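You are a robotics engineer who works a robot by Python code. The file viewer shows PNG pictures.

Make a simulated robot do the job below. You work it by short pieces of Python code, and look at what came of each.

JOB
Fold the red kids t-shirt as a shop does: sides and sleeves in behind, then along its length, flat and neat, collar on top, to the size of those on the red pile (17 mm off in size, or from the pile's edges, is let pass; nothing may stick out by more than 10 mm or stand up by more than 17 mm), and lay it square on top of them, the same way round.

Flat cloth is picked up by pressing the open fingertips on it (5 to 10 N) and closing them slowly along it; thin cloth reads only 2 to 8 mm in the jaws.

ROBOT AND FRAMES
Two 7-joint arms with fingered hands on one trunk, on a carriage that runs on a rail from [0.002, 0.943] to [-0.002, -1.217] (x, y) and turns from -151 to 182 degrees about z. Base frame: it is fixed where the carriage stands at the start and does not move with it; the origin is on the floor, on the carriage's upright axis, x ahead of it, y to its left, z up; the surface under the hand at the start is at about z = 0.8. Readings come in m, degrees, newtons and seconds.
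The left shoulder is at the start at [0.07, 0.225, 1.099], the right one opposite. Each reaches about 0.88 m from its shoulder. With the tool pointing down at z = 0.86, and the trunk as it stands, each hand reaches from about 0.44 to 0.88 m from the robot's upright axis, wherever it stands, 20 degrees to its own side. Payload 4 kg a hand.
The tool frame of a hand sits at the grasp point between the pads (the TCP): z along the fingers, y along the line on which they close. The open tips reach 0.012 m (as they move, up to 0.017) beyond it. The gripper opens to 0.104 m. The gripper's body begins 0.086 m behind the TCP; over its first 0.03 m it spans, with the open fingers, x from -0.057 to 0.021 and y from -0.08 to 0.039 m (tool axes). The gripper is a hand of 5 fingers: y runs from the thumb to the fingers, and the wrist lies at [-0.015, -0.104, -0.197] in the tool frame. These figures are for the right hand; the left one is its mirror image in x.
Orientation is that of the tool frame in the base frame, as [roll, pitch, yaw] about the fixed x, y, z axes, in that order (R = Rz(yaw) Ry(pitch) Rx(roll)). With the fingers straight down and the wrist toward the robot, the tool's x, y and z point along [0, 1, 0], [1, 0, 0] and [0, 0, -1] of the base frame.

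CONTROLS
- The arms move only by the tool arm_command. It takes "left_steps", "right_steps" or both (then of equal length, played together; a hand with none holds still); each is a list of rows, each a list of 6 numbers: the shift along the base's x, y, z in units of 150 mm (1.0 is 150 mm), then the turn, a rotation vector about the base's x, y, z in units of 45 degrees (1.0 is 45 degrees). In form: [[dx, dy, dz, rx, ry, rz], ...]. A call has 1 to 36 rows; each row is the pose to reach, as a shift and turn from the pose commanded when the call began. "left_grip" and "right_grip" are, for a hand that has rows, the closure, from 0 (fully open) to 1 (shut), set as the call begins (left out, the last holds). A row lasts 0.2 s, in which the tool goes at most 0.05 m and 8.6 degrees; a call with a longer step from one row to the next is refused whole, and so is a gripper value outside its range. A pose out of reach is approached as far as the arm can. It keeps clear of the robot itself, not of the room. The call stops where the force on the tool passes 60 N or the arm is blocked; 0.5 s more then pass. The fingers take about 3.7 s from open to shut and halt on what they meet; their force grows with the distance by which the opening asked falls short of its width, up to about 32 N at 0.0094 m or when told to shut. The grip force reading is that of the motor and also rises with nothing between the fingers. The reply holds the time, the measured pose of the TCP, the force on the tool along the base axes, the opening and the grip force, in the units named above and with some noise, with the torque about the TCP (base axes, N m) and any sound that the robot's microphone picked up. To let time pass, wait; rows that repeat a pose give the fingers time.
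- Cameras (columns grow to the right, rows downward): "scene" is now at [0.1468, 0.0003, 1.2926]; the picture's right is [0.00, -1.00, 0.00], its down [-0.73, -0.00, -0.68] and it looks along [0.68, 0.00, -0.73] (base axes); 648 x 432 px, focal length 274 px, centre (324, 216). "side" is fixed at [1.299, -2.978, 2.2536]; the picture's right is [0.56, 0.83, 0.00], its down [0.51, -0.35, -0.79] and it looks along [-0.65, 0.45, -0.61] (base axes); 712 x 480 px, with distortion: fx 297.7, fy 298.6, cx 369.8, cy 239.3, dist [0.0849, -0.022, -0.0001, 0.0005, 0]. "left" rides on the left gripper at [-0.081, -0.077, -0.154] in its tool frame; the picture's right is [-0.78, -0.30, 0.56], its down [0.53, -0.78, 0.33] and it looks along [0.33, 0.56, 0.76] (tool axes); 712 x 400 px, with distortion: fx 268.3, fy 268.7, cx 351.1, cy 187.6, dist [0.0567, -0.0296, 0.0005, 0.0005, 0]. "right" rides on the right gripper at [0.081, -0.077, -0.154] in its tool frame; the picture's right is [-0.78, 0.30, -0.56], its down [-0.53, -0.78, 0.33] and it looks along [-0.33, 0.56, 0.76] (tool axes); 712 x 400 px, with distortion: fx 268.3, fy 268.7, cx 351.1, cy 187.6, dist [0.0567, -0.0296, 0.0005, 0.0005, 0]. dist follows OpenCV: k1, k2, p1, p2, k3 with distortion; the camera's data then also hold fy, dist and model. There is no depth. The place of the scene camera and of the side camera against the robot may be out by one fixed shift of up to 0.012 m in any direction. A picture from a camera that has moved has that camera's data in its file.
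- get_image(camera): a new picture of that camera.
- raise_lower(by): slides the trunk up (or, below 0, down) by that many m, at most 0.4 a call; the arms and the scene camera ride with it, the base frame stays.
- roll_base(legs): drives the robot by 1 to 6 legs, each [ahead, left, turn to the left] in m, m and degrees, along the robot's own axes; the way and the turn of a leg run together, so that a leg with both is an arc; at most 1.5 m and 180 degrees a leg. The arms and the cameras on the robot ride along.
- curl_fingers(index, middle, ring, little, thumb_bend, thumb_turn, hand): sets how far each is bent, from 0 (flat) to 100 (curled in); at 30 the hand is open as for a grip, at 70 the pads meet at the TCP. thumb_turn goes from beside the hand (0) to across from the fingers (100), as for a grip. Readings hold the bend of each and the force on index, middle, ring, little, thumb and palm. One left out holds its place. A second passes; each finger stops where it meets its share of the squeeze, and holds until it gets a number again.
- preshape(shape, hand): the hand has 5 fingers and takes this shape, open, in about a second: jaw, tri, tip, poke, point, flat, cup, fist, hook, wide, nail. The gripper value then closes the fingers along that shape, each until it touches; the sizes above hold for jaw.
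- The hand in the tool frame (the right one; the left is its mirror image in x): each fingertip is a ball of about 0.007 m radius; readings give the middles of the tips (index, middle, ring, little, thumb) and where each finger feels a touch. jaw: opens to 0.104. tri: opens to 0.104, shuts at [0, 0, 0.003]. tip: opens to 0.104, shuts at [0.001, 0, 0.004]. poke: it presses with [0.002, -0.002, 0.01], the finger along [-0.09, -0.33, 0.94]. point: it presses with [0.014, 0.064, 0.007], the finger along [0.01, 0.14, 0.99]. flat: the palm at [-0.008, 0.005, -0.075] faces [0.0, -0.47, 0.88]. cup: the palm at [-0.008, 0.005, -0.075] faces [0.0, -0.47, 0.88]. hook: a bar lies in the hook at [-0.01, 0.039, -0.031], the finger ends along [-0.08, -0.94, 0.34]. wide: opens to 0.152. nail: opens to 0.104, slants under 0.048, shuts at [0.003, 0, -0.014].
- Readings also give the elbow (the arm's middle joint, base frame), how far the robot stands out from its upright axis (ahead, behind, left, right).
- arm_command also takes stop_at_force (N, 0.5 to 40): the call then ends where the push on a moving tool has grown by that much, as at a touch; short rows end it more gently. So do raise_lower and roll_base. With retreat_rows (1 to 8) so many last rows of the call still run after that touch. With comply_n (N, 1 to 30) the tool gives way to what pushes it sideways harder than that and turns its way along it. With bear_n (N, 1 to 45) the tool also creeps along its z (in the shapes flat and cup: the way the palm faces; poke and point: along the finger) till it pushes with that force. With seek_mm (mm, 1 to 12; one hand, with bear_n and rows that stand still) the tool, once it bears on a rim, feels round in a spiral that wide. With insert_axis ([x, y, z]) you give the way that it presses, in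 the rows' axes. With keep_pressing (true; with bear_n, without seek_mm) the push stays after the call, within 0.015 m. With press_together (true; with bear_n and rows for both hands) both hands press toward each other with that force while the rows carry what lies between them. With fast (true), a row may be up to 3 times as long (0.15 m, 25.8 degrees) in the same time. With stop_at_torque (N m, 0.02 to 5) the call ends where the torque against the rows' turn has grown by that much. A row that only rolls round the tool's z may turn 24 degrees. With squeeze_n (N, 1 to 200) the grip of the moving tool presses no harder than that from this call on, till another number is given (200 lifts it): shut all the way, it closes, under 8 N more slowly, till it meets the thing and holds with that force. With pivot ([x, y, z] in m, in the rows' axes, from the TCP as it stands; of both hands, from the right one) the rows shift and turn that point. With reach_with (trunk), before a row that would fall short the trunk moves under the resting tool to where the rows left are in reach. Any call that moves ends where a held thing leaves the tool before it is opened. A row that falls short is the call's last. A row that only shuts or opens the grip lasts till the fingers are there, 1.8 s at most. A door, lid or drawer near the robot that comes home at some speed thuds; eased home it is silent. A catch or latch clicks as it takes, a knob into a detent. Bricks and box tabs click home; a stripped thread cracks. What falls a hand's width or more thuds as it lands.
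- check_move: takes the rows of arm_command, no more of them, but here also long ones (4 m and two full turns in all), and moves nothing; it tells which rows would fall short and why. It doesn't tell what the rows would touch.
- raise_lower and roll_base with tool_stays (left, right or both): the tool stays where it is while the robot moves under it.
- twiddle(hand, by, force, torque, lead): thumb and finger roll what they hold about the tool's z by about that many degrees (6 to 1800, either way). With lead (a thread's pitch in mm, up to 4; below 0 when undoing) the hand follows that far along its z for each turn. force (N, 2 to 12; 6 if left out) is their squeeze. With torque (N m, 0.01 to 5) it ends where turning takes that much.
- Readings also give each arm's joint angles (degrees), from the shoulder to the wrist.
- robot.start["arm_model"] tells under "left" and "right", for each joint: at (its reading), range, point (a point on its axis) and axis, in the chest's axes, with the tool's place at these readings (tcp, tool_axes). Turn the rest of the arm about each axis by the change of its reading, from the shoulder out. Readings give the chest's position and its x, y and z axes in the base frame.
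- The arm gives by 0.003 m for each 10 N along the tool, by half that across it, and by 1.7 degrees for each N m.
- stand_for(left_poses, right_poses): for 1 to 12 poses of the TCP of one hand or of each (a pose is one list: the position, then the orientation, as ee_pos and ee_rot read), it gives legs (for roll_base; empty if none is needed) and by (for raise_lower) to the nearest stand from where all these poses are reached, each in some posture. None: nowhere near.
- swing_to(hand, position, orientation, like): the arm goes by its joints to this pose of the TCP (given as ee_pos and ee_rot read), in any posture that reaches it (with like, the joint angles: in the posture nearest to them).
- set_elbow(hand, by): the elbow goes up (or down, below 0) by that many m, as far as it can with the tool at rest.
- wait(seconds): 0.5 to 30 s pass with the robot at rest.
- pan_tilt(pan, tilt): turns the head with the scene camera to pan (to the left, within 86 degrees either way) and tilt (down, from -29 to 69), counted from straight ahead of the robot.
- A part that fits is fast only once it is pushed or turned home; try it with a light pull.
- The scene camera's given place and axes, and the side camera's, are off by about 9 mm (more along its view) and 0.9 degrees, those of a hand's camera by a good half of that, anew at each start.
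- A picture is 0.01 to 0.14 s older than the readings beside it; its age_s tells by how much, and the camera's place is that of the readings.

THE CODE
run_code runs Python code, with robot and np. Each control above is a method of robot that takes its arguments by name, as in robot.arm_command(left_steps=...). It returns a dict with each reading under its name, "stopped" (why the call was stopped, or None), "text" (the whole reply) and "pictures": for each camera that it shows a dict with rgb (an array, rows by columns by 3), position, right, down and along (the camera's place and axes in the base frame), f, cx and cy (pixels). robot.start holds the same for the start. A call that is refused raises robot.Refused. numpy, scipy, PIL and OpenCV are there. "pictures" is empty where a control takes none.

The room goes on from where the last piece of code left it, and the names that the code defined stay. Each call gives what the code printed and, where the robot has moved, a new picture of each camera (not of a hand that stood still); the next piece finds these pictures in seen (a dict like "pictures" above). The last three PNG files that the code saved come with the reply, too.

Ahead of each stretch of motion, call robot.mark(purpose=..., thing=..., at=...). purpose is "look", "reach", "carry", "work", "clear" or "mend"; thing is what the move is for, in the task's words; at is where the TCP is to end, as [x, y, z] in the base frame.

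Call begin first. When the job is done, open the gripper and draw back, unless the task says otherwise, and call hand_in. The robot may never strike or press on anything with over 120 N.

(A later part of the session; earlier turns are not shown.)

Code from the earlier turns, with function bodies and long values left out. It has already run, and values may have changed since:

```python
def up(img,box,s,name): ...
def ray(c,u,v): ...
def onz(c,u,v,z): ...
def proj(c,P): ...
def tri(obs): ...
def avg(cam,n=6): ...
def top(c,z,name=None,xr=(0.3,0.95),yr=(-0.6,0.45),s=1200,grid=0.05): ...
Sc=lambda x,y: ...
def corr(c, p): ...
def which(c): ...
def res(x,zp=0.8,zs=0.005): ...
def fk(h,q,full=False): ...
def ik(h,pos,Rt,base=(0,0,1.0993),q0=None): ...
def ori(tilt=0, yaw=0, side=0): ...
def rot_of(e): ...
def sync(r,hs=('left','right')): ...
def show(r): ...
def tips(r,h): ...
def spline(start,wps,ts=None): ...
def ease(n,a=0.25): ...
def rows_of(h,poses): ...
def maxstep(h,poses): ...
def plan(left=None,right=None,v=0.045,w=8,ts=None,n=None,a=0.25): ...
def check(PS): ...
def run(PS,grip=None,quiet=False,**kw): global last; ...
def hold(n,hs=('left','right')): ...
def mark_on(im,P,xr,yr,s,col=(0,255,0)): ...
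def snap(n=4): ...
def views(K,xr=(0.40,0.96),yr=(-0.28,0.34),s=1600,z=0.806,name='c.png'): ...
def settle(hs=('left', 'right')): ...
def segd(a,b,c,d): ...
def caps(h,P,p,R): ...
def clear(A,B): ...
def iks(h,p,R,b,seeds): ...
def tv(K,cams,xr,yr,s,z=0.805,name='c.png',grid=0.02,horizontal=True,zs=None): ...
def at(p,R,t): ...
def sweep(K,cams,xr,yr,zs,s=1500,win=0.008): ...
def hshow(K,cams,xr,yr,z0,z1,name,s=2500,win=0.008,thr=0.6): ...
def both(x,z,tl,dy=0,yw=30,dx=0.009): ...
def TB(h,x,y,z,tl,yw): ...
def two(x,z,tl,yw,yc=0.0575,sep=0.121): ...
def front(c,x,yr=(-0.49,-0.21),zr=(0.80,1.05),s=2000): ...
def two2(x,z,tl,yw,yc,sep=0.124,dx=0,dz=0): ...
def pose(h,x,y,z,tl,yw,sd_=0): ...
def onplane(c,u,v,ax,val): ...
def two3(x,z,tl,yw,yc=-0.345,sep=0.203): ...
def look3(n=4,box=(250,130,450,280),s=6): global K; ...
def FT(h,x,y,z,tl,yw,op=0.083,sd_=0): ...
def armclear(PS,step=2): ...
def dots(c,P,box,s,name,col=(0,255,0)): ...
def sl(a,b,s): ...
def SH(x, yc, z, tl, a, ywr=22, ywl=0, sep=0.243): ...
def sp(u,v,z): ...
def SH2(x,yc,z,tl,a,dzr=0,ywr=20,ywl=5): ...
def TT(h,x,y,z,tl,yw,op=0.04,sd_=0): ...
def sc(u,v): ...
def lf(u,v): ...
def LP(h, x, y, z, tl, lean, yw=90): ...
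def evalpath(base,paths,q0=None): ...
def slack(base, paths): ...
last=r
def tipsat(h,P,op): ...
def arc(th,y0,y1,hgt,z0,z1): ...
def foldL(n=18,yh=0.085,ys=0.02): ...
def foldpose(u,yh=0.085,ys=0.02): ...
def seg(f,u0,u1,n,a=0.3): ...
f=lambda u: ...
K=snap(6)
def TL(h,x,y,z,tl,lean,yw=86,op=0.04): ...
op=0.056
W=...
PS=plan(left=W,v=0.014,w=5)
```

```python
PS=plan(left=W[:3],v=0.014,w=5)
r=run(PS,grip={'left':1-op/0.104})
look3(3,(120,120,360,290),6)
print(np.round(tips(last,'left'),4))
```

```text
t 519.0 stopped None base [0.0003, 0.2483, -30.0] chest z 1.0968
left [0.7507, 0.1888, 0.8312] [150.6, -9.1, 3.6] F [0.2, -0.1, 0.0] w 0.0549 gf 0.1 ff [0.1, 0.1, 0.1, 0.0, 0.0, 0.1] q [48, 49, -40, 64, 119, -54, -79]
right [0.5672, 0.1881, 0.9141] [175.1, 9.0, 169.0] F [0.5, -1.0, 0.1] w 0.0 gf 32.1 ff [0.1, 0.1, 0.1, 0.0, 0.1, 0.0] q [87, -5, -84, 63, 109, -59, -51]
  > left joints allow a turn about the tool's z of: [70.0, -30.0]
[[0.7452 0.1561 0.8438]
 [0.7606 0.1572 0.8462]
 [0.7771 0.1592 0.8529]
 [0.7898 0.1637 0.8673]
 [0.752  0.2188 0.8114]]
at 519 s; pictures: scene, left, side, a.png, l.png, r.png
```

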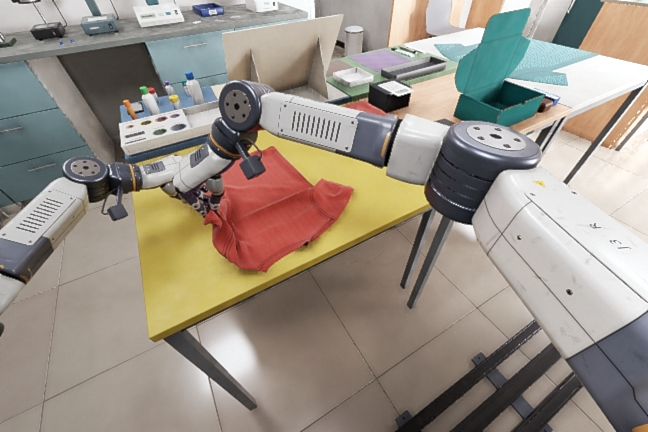

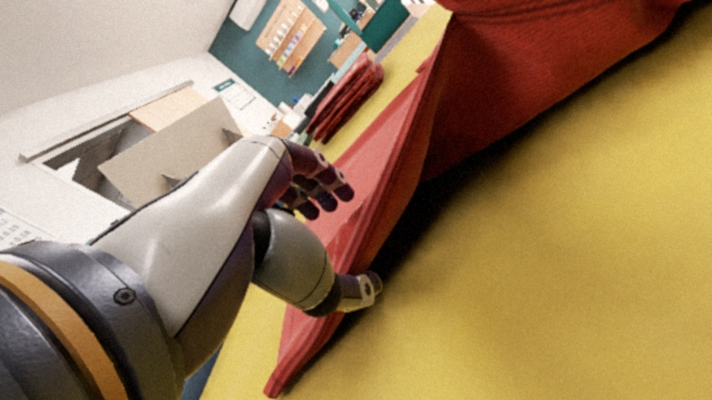

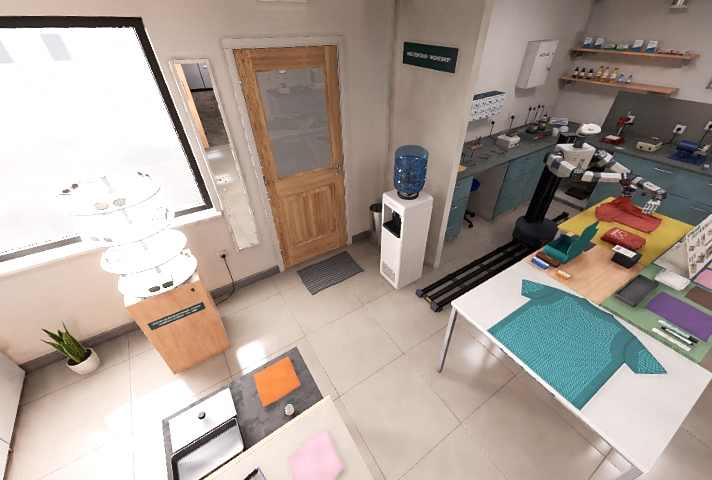

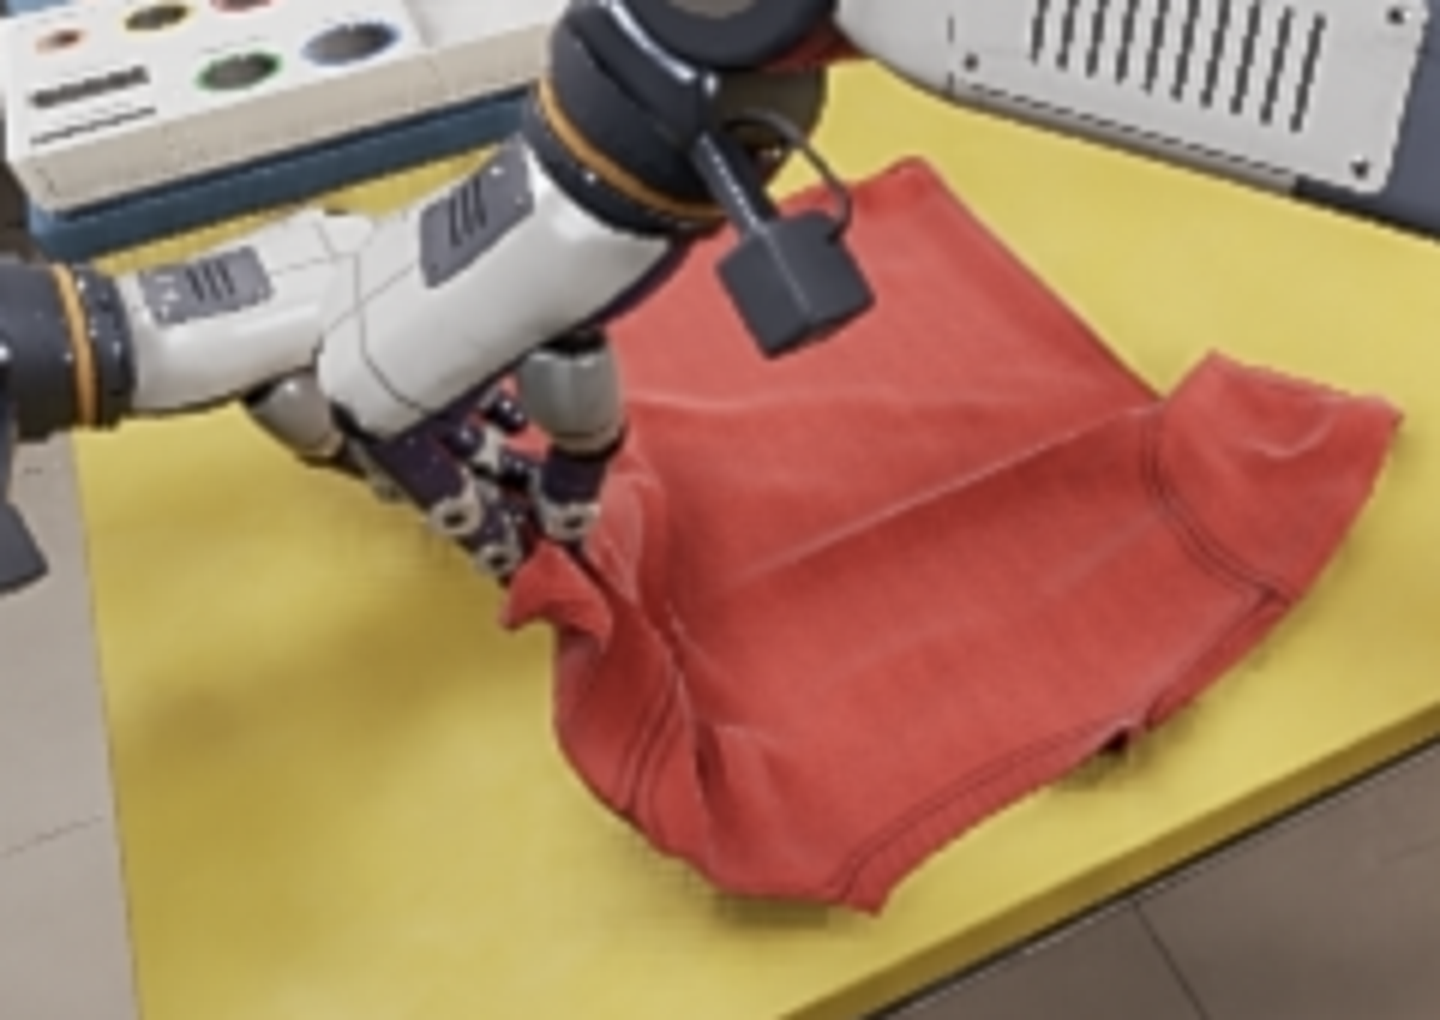

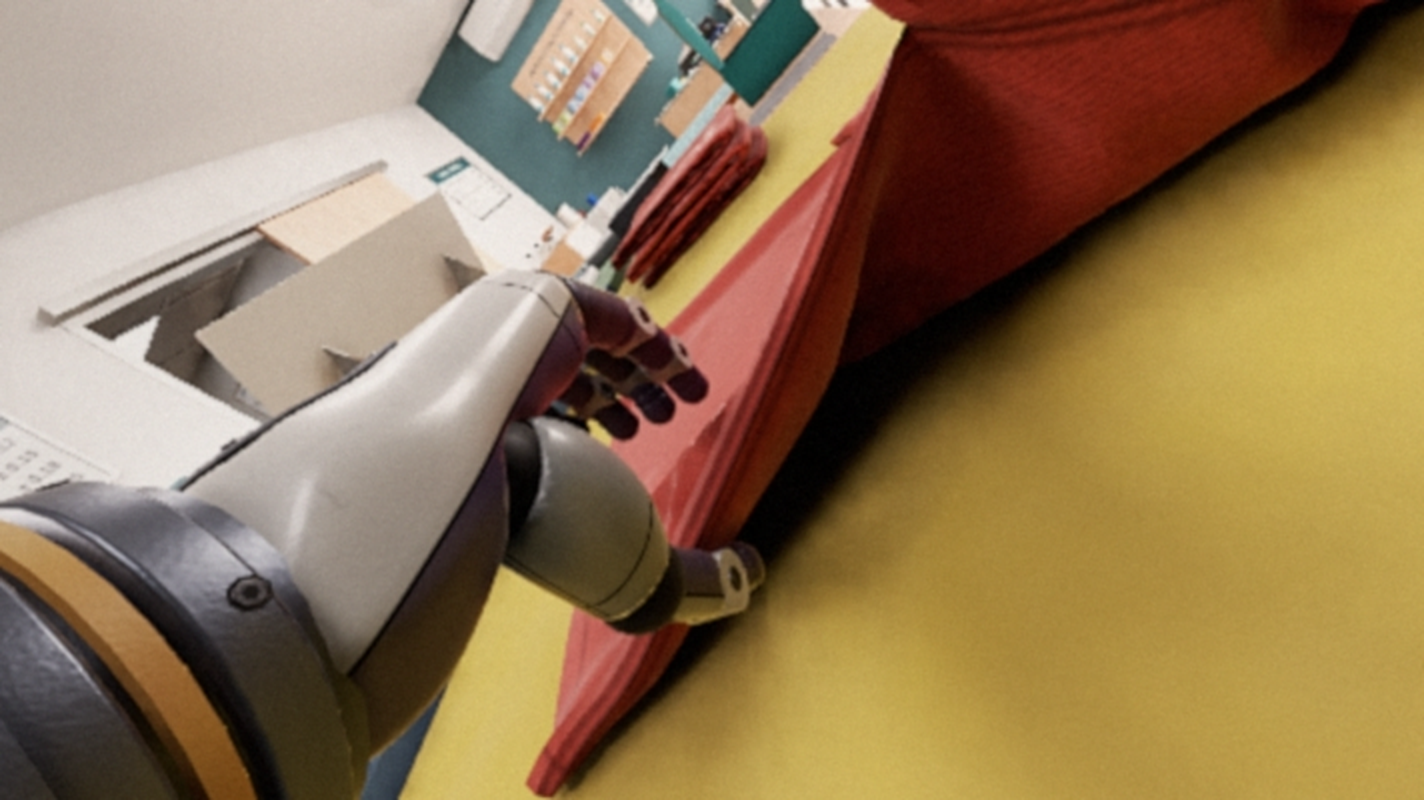

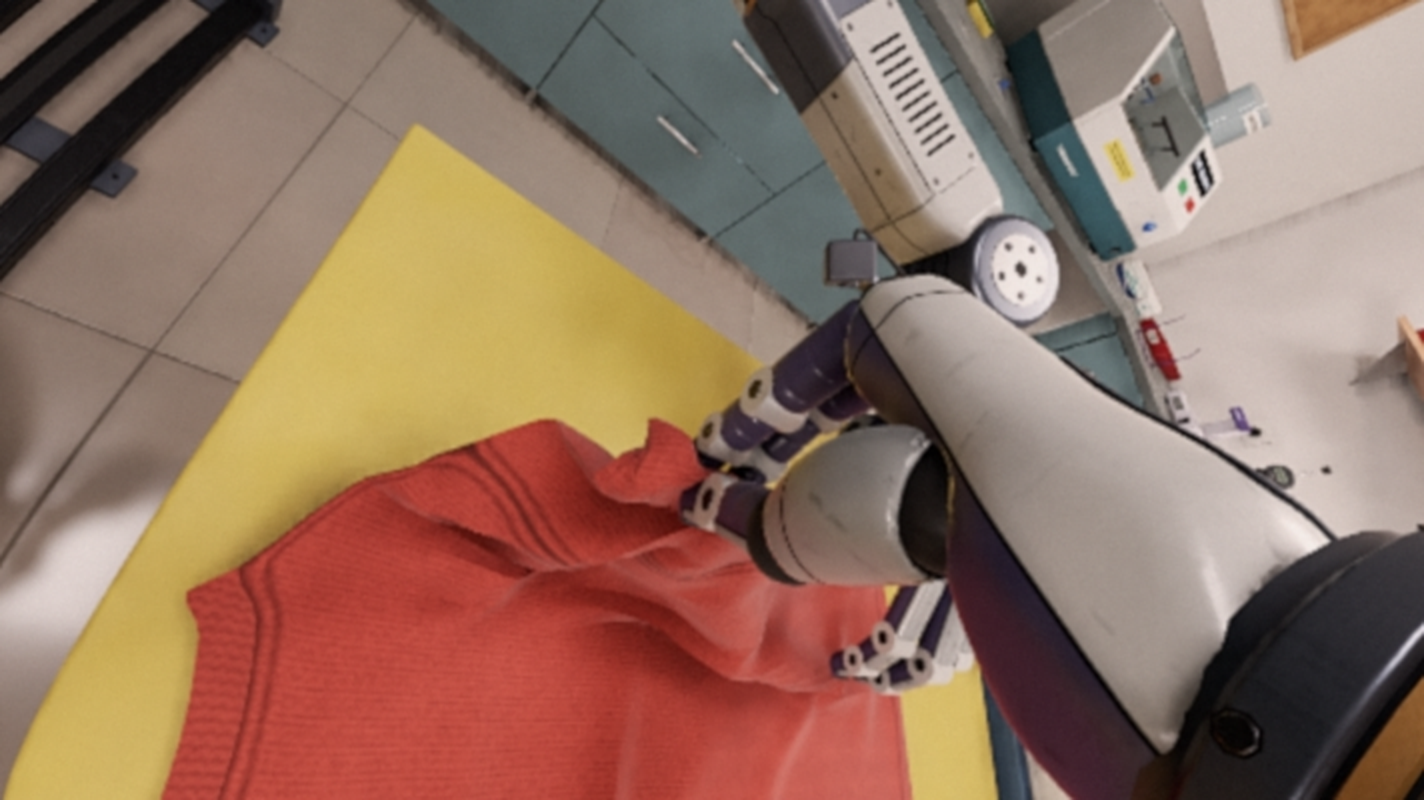

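```python
W2=[TL('left',0.79,0.2235,0.8145,29,14,op=op),TL('left',0.828,0.229,0.8150,27,19,op=op)]
PS=plan(left=W2,v=0.013,w=5)
r=run(PS)
look3(3,(120,120,360,290),6)
print(np.round(tips(last,'left'),4))
```

```text
t 520.9 stopped None base [0.0003, 0.2483, -30.0] chest z 1.0968
left [0.8232, 0.1984, 0.8283] [153.4, -18.6, 3.3] F [-0.1, -0.4, 0.0] w 0.0549 gf 0.1 ff [0.1, 0.1, 0.1, 0.0, 0.1, 0.0] q [58, 41, -39, 43, 114, -60, -95]
right [0.5673, 0.1881, 0.914] [175.1, 9.0, 169.0] F [0.3, -1.1, 0.0] w 0.0 gf 31.9 ff [0.1, 0.1, 0.1, 0.1, 0.0, 0.0] q [87, -5, -84, 63, 109, -59, -51]
  > left joints allow a turn about the tool's z of: [20.0, -40.0]
[[0.8161 0.165  0.8379]
 [0.8309 0.166  0.8429]
 [0.8461 0.1677 0.8523]
 [0.8562 0.1713 0.8688]
 [0.8273 0.2294 0.8107]]
at 521 s; pictures: scene, left, side, a.png, l.png, r.png
```

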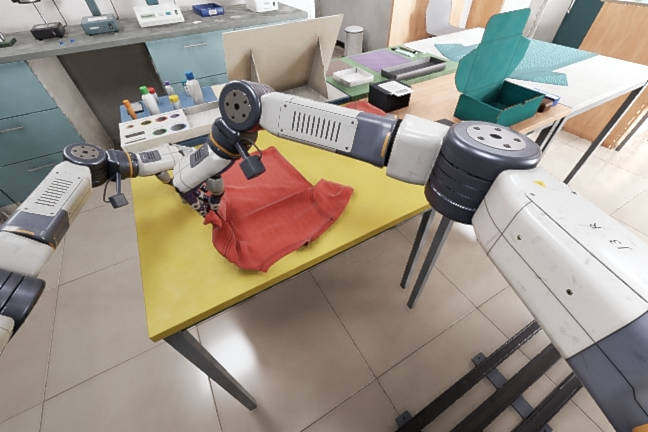

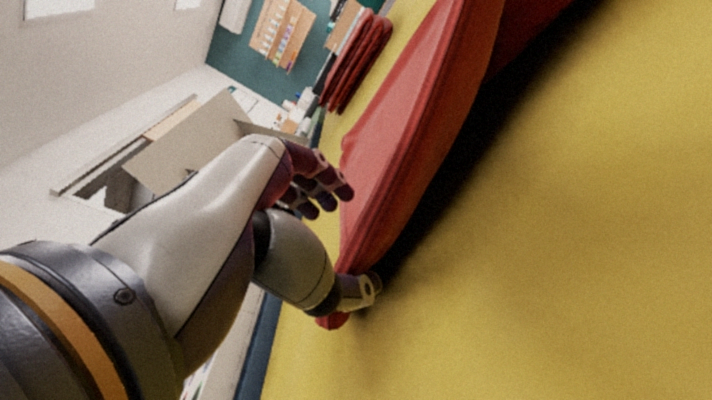

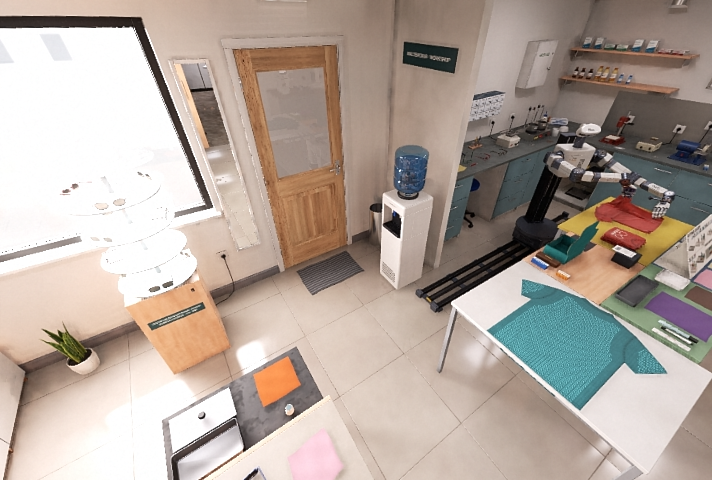

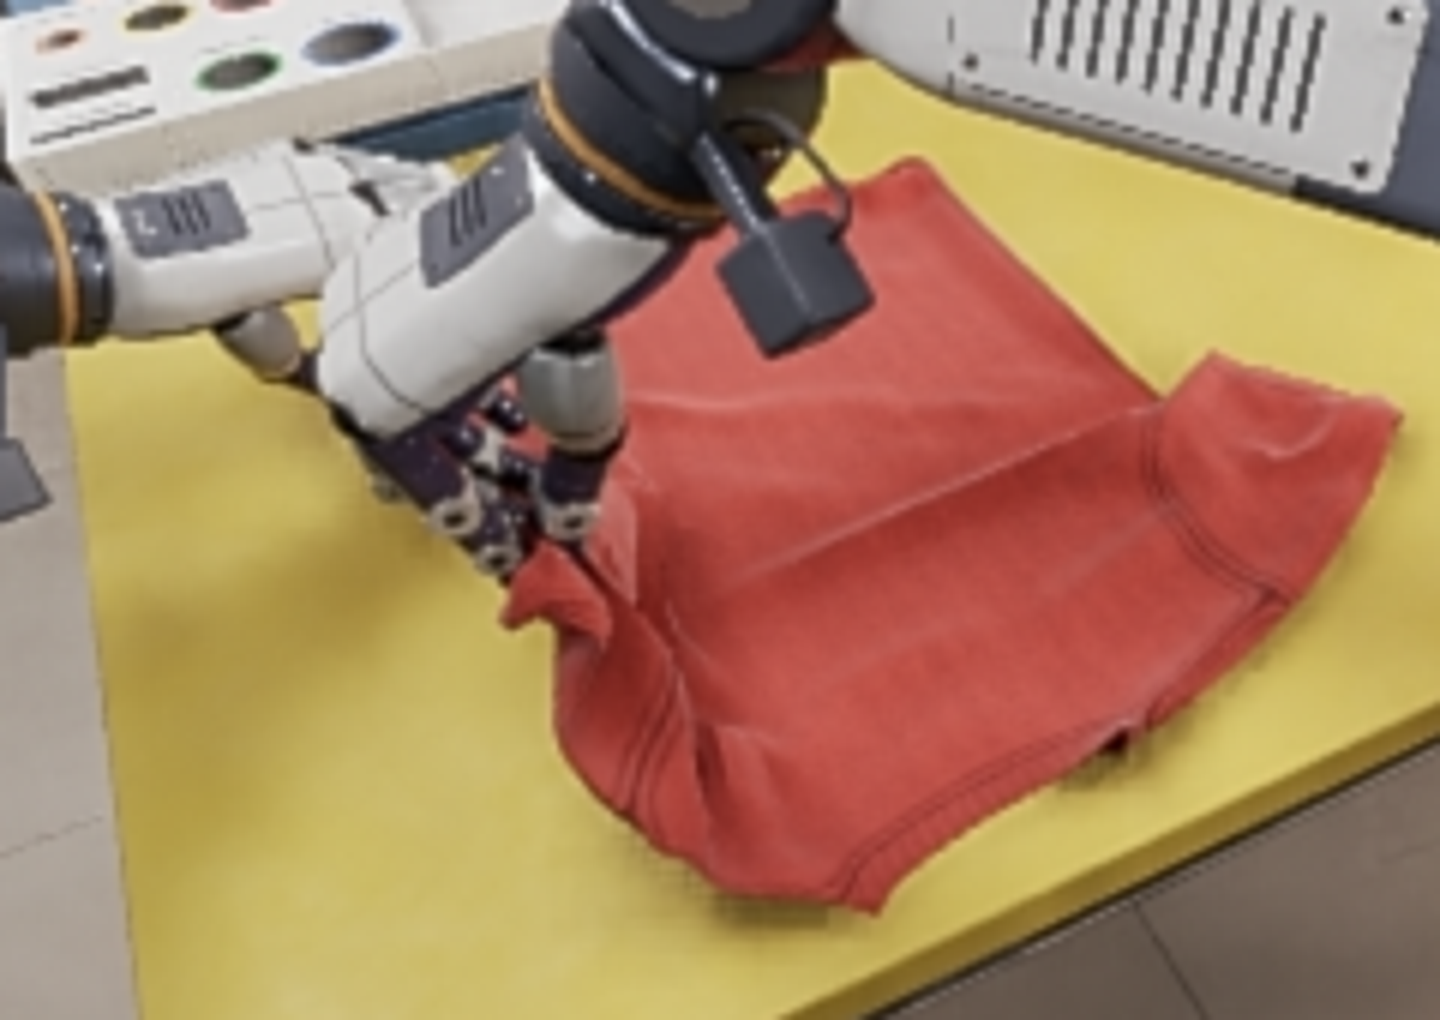

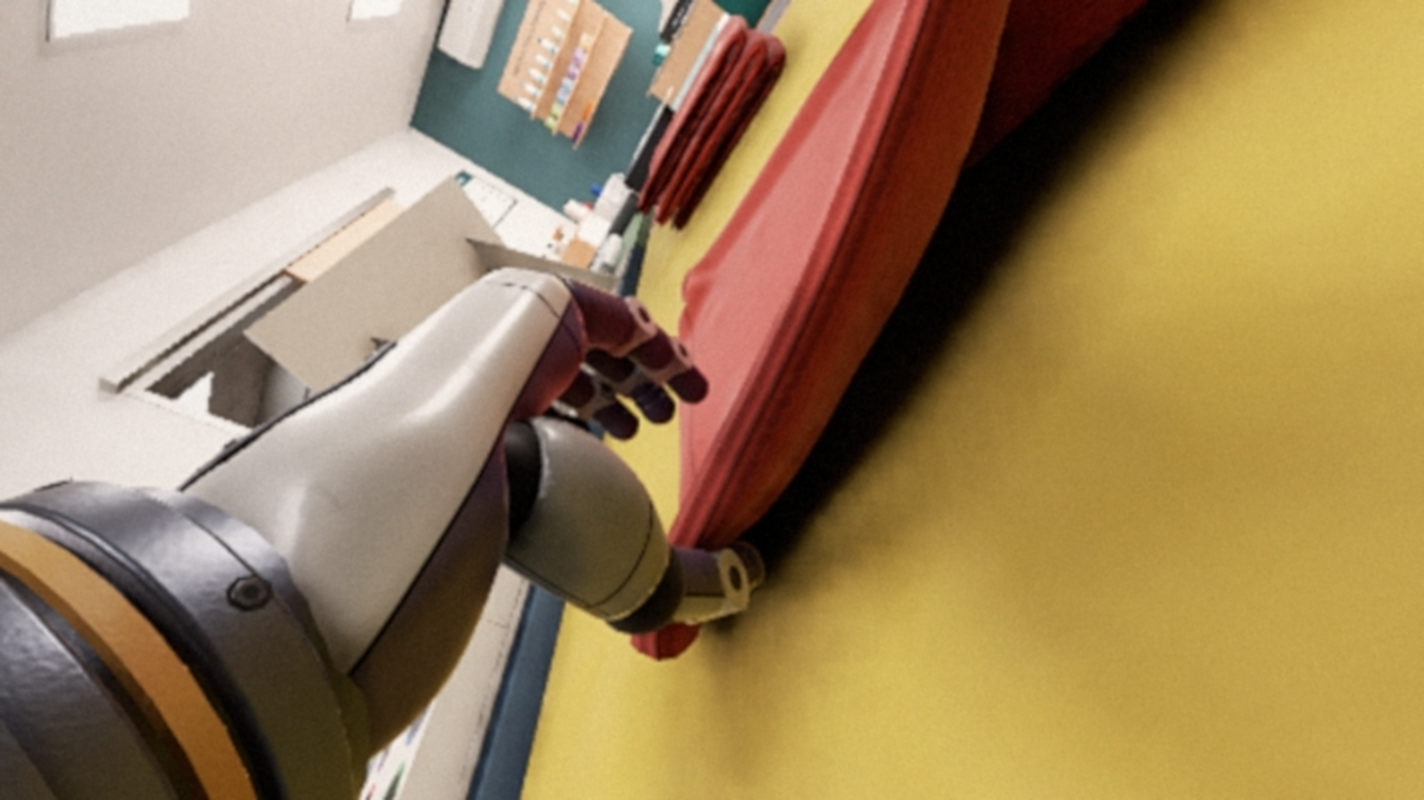

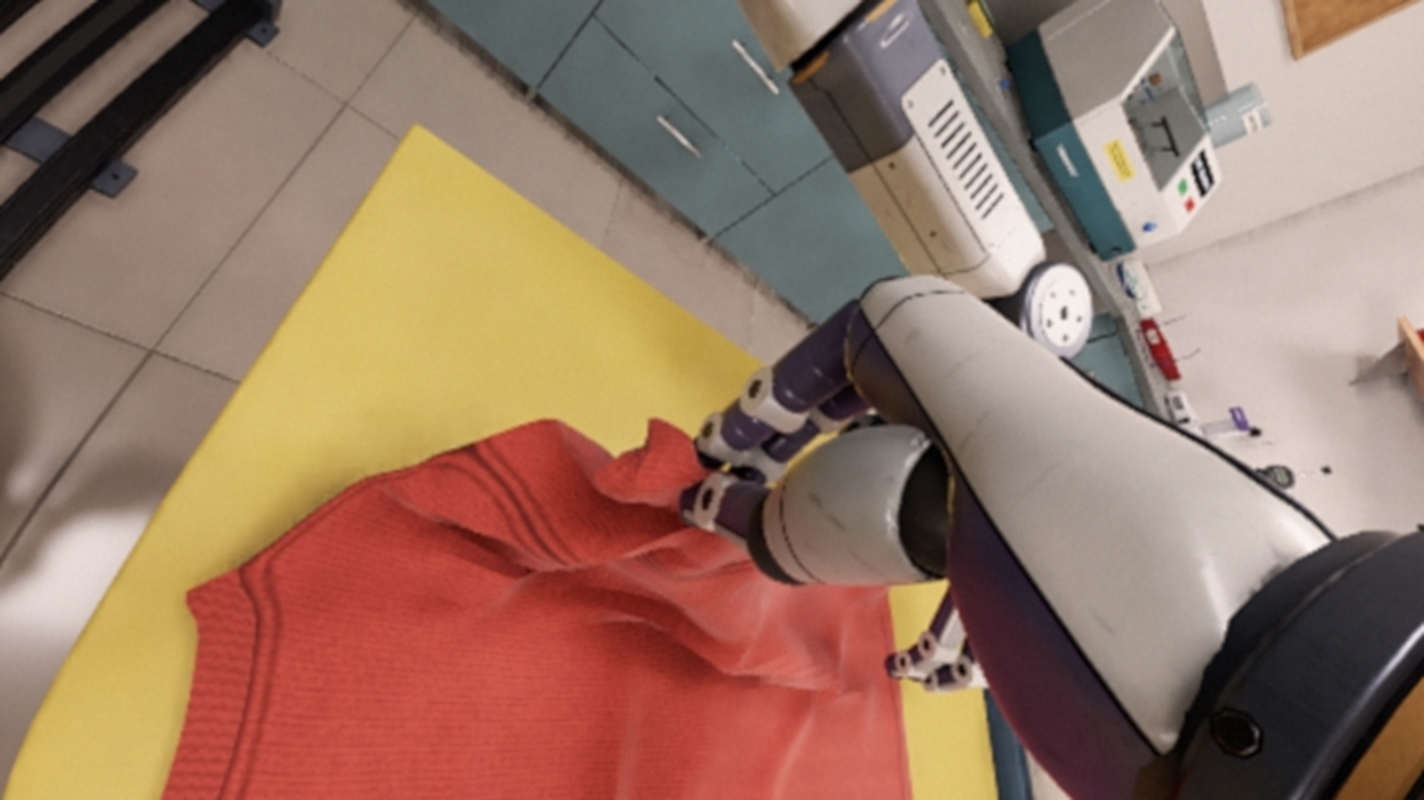

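```python
PS=plan(left=[LP('left',0.829,0.2115,0.8235,20,19,86)],n=11,a=0.05)
PS['left']+= [PS['left'][-1]]*2
r=run(PS,grip={'left':1})
robot.mark(purpose='work',thing='left side and sleeve of the red t-shirt',at=[0.566,0.065,0.83])
PS=plan(left=[LP('left',0.830,0.208,0.842,14,20,86),LP('left',0.832,0.195,0.856,7,20,86)],v=0.01,w=5)
r=run(PS)
look3(4,(140,120,380,290),6)
tv(K,['scene','right','left'],(0.42,0.92),(-0.08,0.30),1400,z=0.807,name='c.png')
```

```text
t 523.8 stopped None base [0.0003, 0.2483, -30.0] chest z 1.0969
left [0.8291, 0.2124, 0.8188] [160.7, -18.9, 3.7] F [0.0, -0.3, 0.5] w 0.0 gf 32.5 ff [0.1, 0.0, 0.1, 0.1, 0.1, 0.0] q [60, 43, -46, 46, 110, -57, -89]
right [0.5673, 0.1881, 0.914] [175.0, 8.9, 169.0] F [0.5, -1.1, -0.2] w 0.0 gf 32.3 ff [0.0, 0.0, 0.0, 0.0, 0.0, 0.0] q [87, -5, -84, 63, 109, -59, -51]
  > left joints allow a turn about the tool's z of: [20.0, -30.0]
t 525.6 stopped None base [0.0003, 0.2483, -30.0] chest z 1.0969
left [0.8318, 0.1962, 0.8516] [173.4, -19.8, 3.4] F [0.3, -0.2, 0.1] w 0.0 gf 31.8 ff [0.0, 0.0, 0.0, 0.0, 0.0, 0.1] q [68, 43, -56, 51, 95, -57, -70]
right [0.5673, 0.1882, 0.9141] [175.1, 9.0, 169.0] F [0.3, -1.1, 0.0] w 0.0 gf 32.0 ff [0.1, 0.0, 0.0, 0.0, 0.0, 0.1] q [87, -5, -84, 63, 109, -59, -51]
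  > left joints allow a turn about the tool's z of: [30.0, -110.0]
at 526 s; pictures: scene, left, side, l.png, r.png, c.png
```

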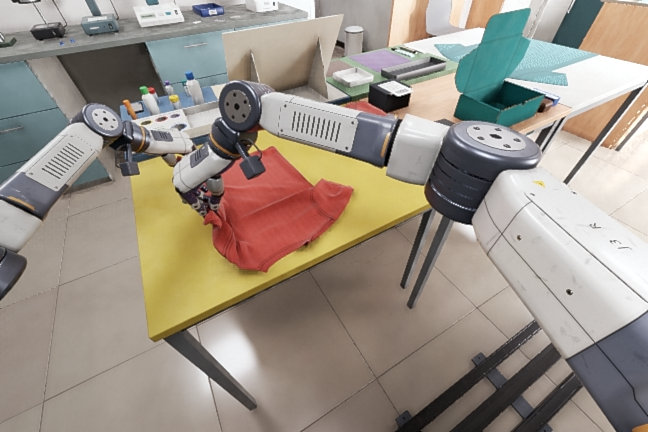

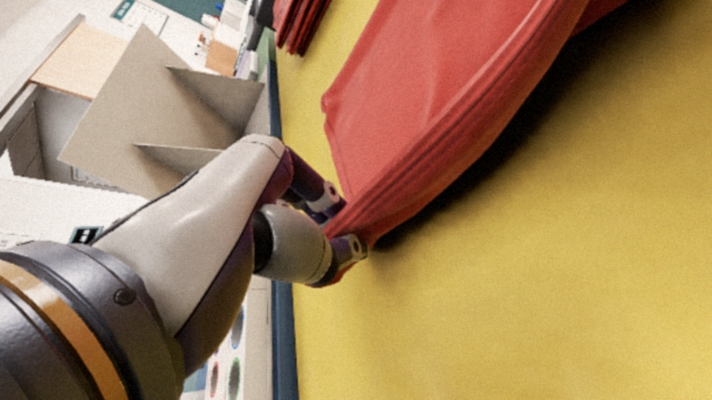

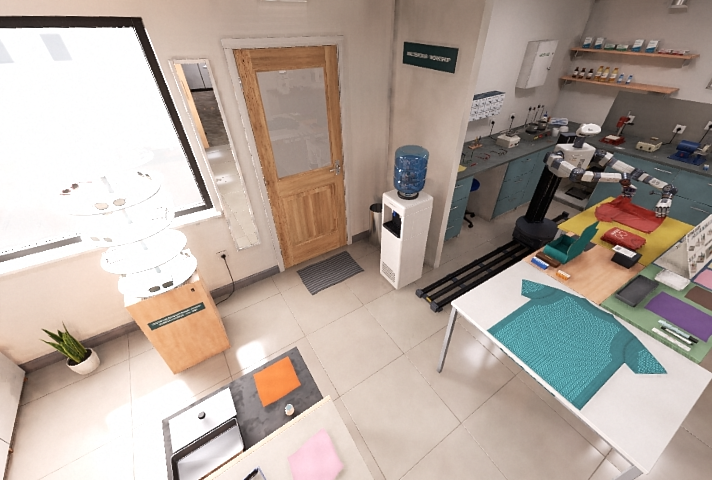

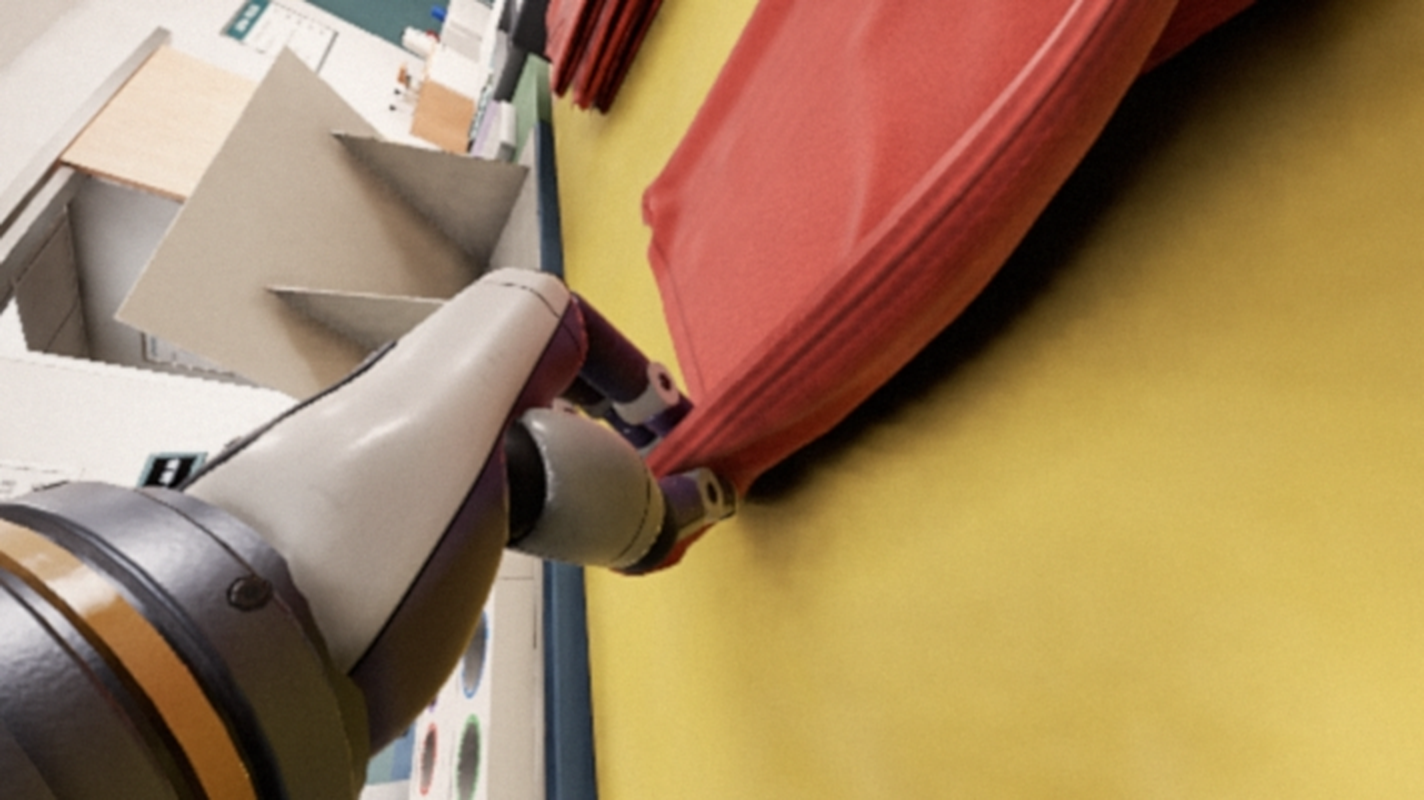

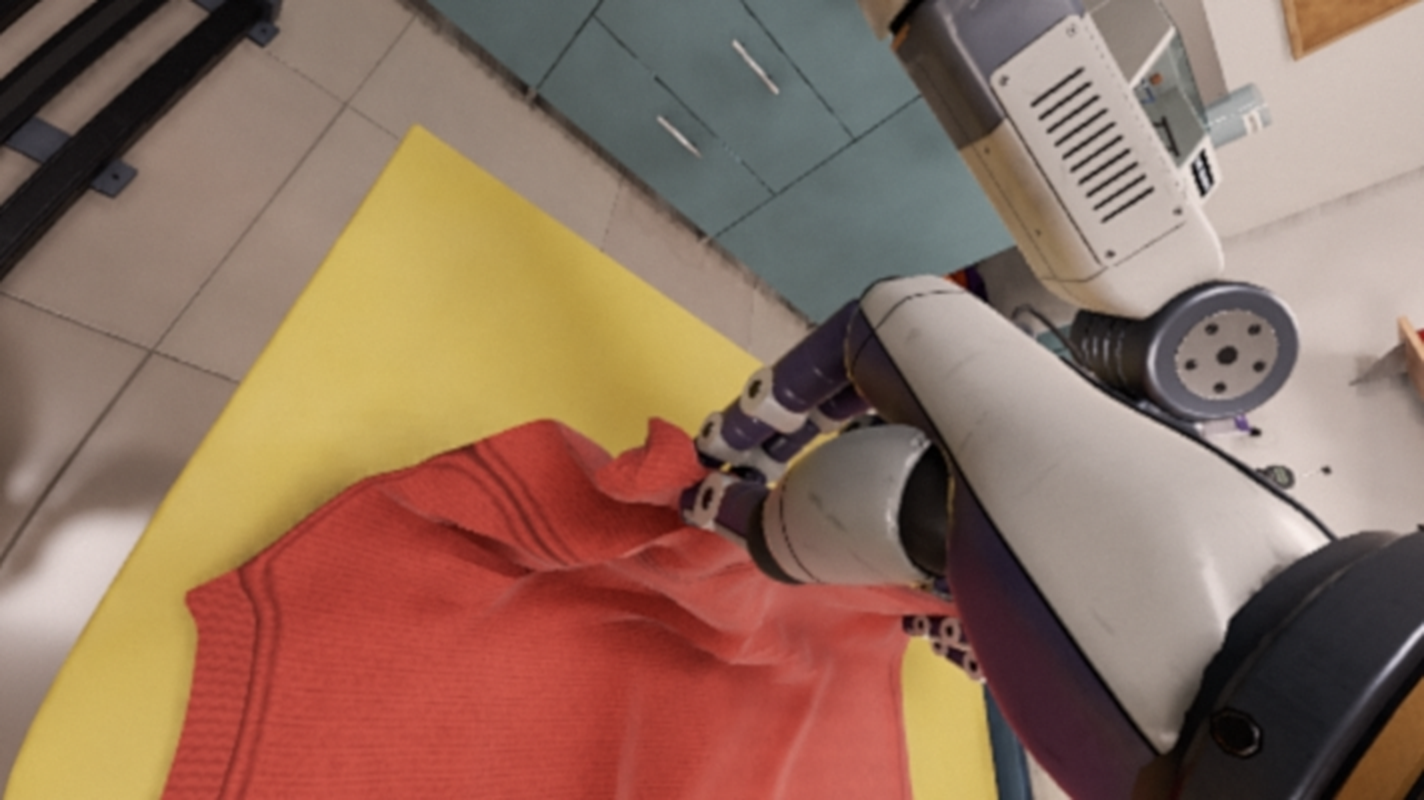

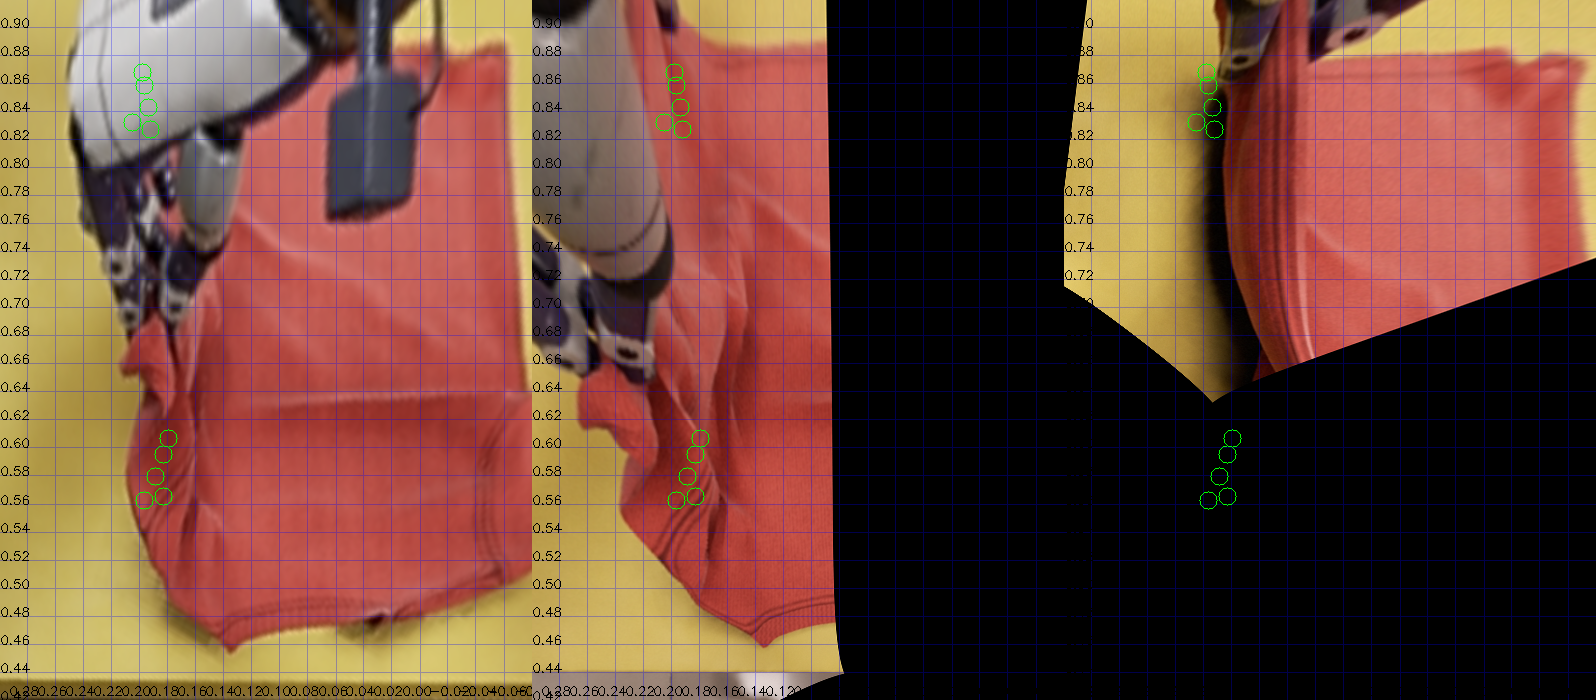

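```python
PS=plan(left=[LP('left',0.832,0.178,0.856,1,21,86),LP('left',0.832,0.162,0.848,-6,22,86)],
        right=[LP('right',0.566,0.15,0.91,8,10,83),LP('right',0.566,0.113,0.888,12,11,86)],v=0.014,w=5)
r=run(PS)
look3(4,(140,120,380,290),6)
tv(K,['scene','right','left'],(0.42,0.92),(-0.08,0.26),1550,z=0.812,name='c.png')
up(K['scene']['rgb'],(170,130,370,290),7,'r.png')
```

```text
t 527.8 stopped None base [0.0003, 0.2483, -30.0] chest z 1.0973
left [0.8321, 0.1629, 0.8435] [-173.5, -21.5, 3.7] F [0.2, -0.2, -0.1] w 0.0 gf 32.0 ff [0.0, 0.1, 0.0, 0.0, 0.0, 0.0] q [74, 36, -65, 49, 80, -58, -55]
right [0.5671, 0.113, 0.8857] [168.3, 10.8, 176.1] F [0.2, -0.9, 0.3] w 0.0 gf 31.4 ff [0.0, 0.0, 0.0, 0.0, 0.0, 0.0] q [80, 3, -78, 59, 117, -65, -74]
  > left joints allow a turn about the tool's z of: [20.0, -130.0]
  > right joints allow a turn about the tool's z of: [40.0, -40.0]
at 529 s; pictures: scene, right, left, side, l.png, c.png, r.png
```

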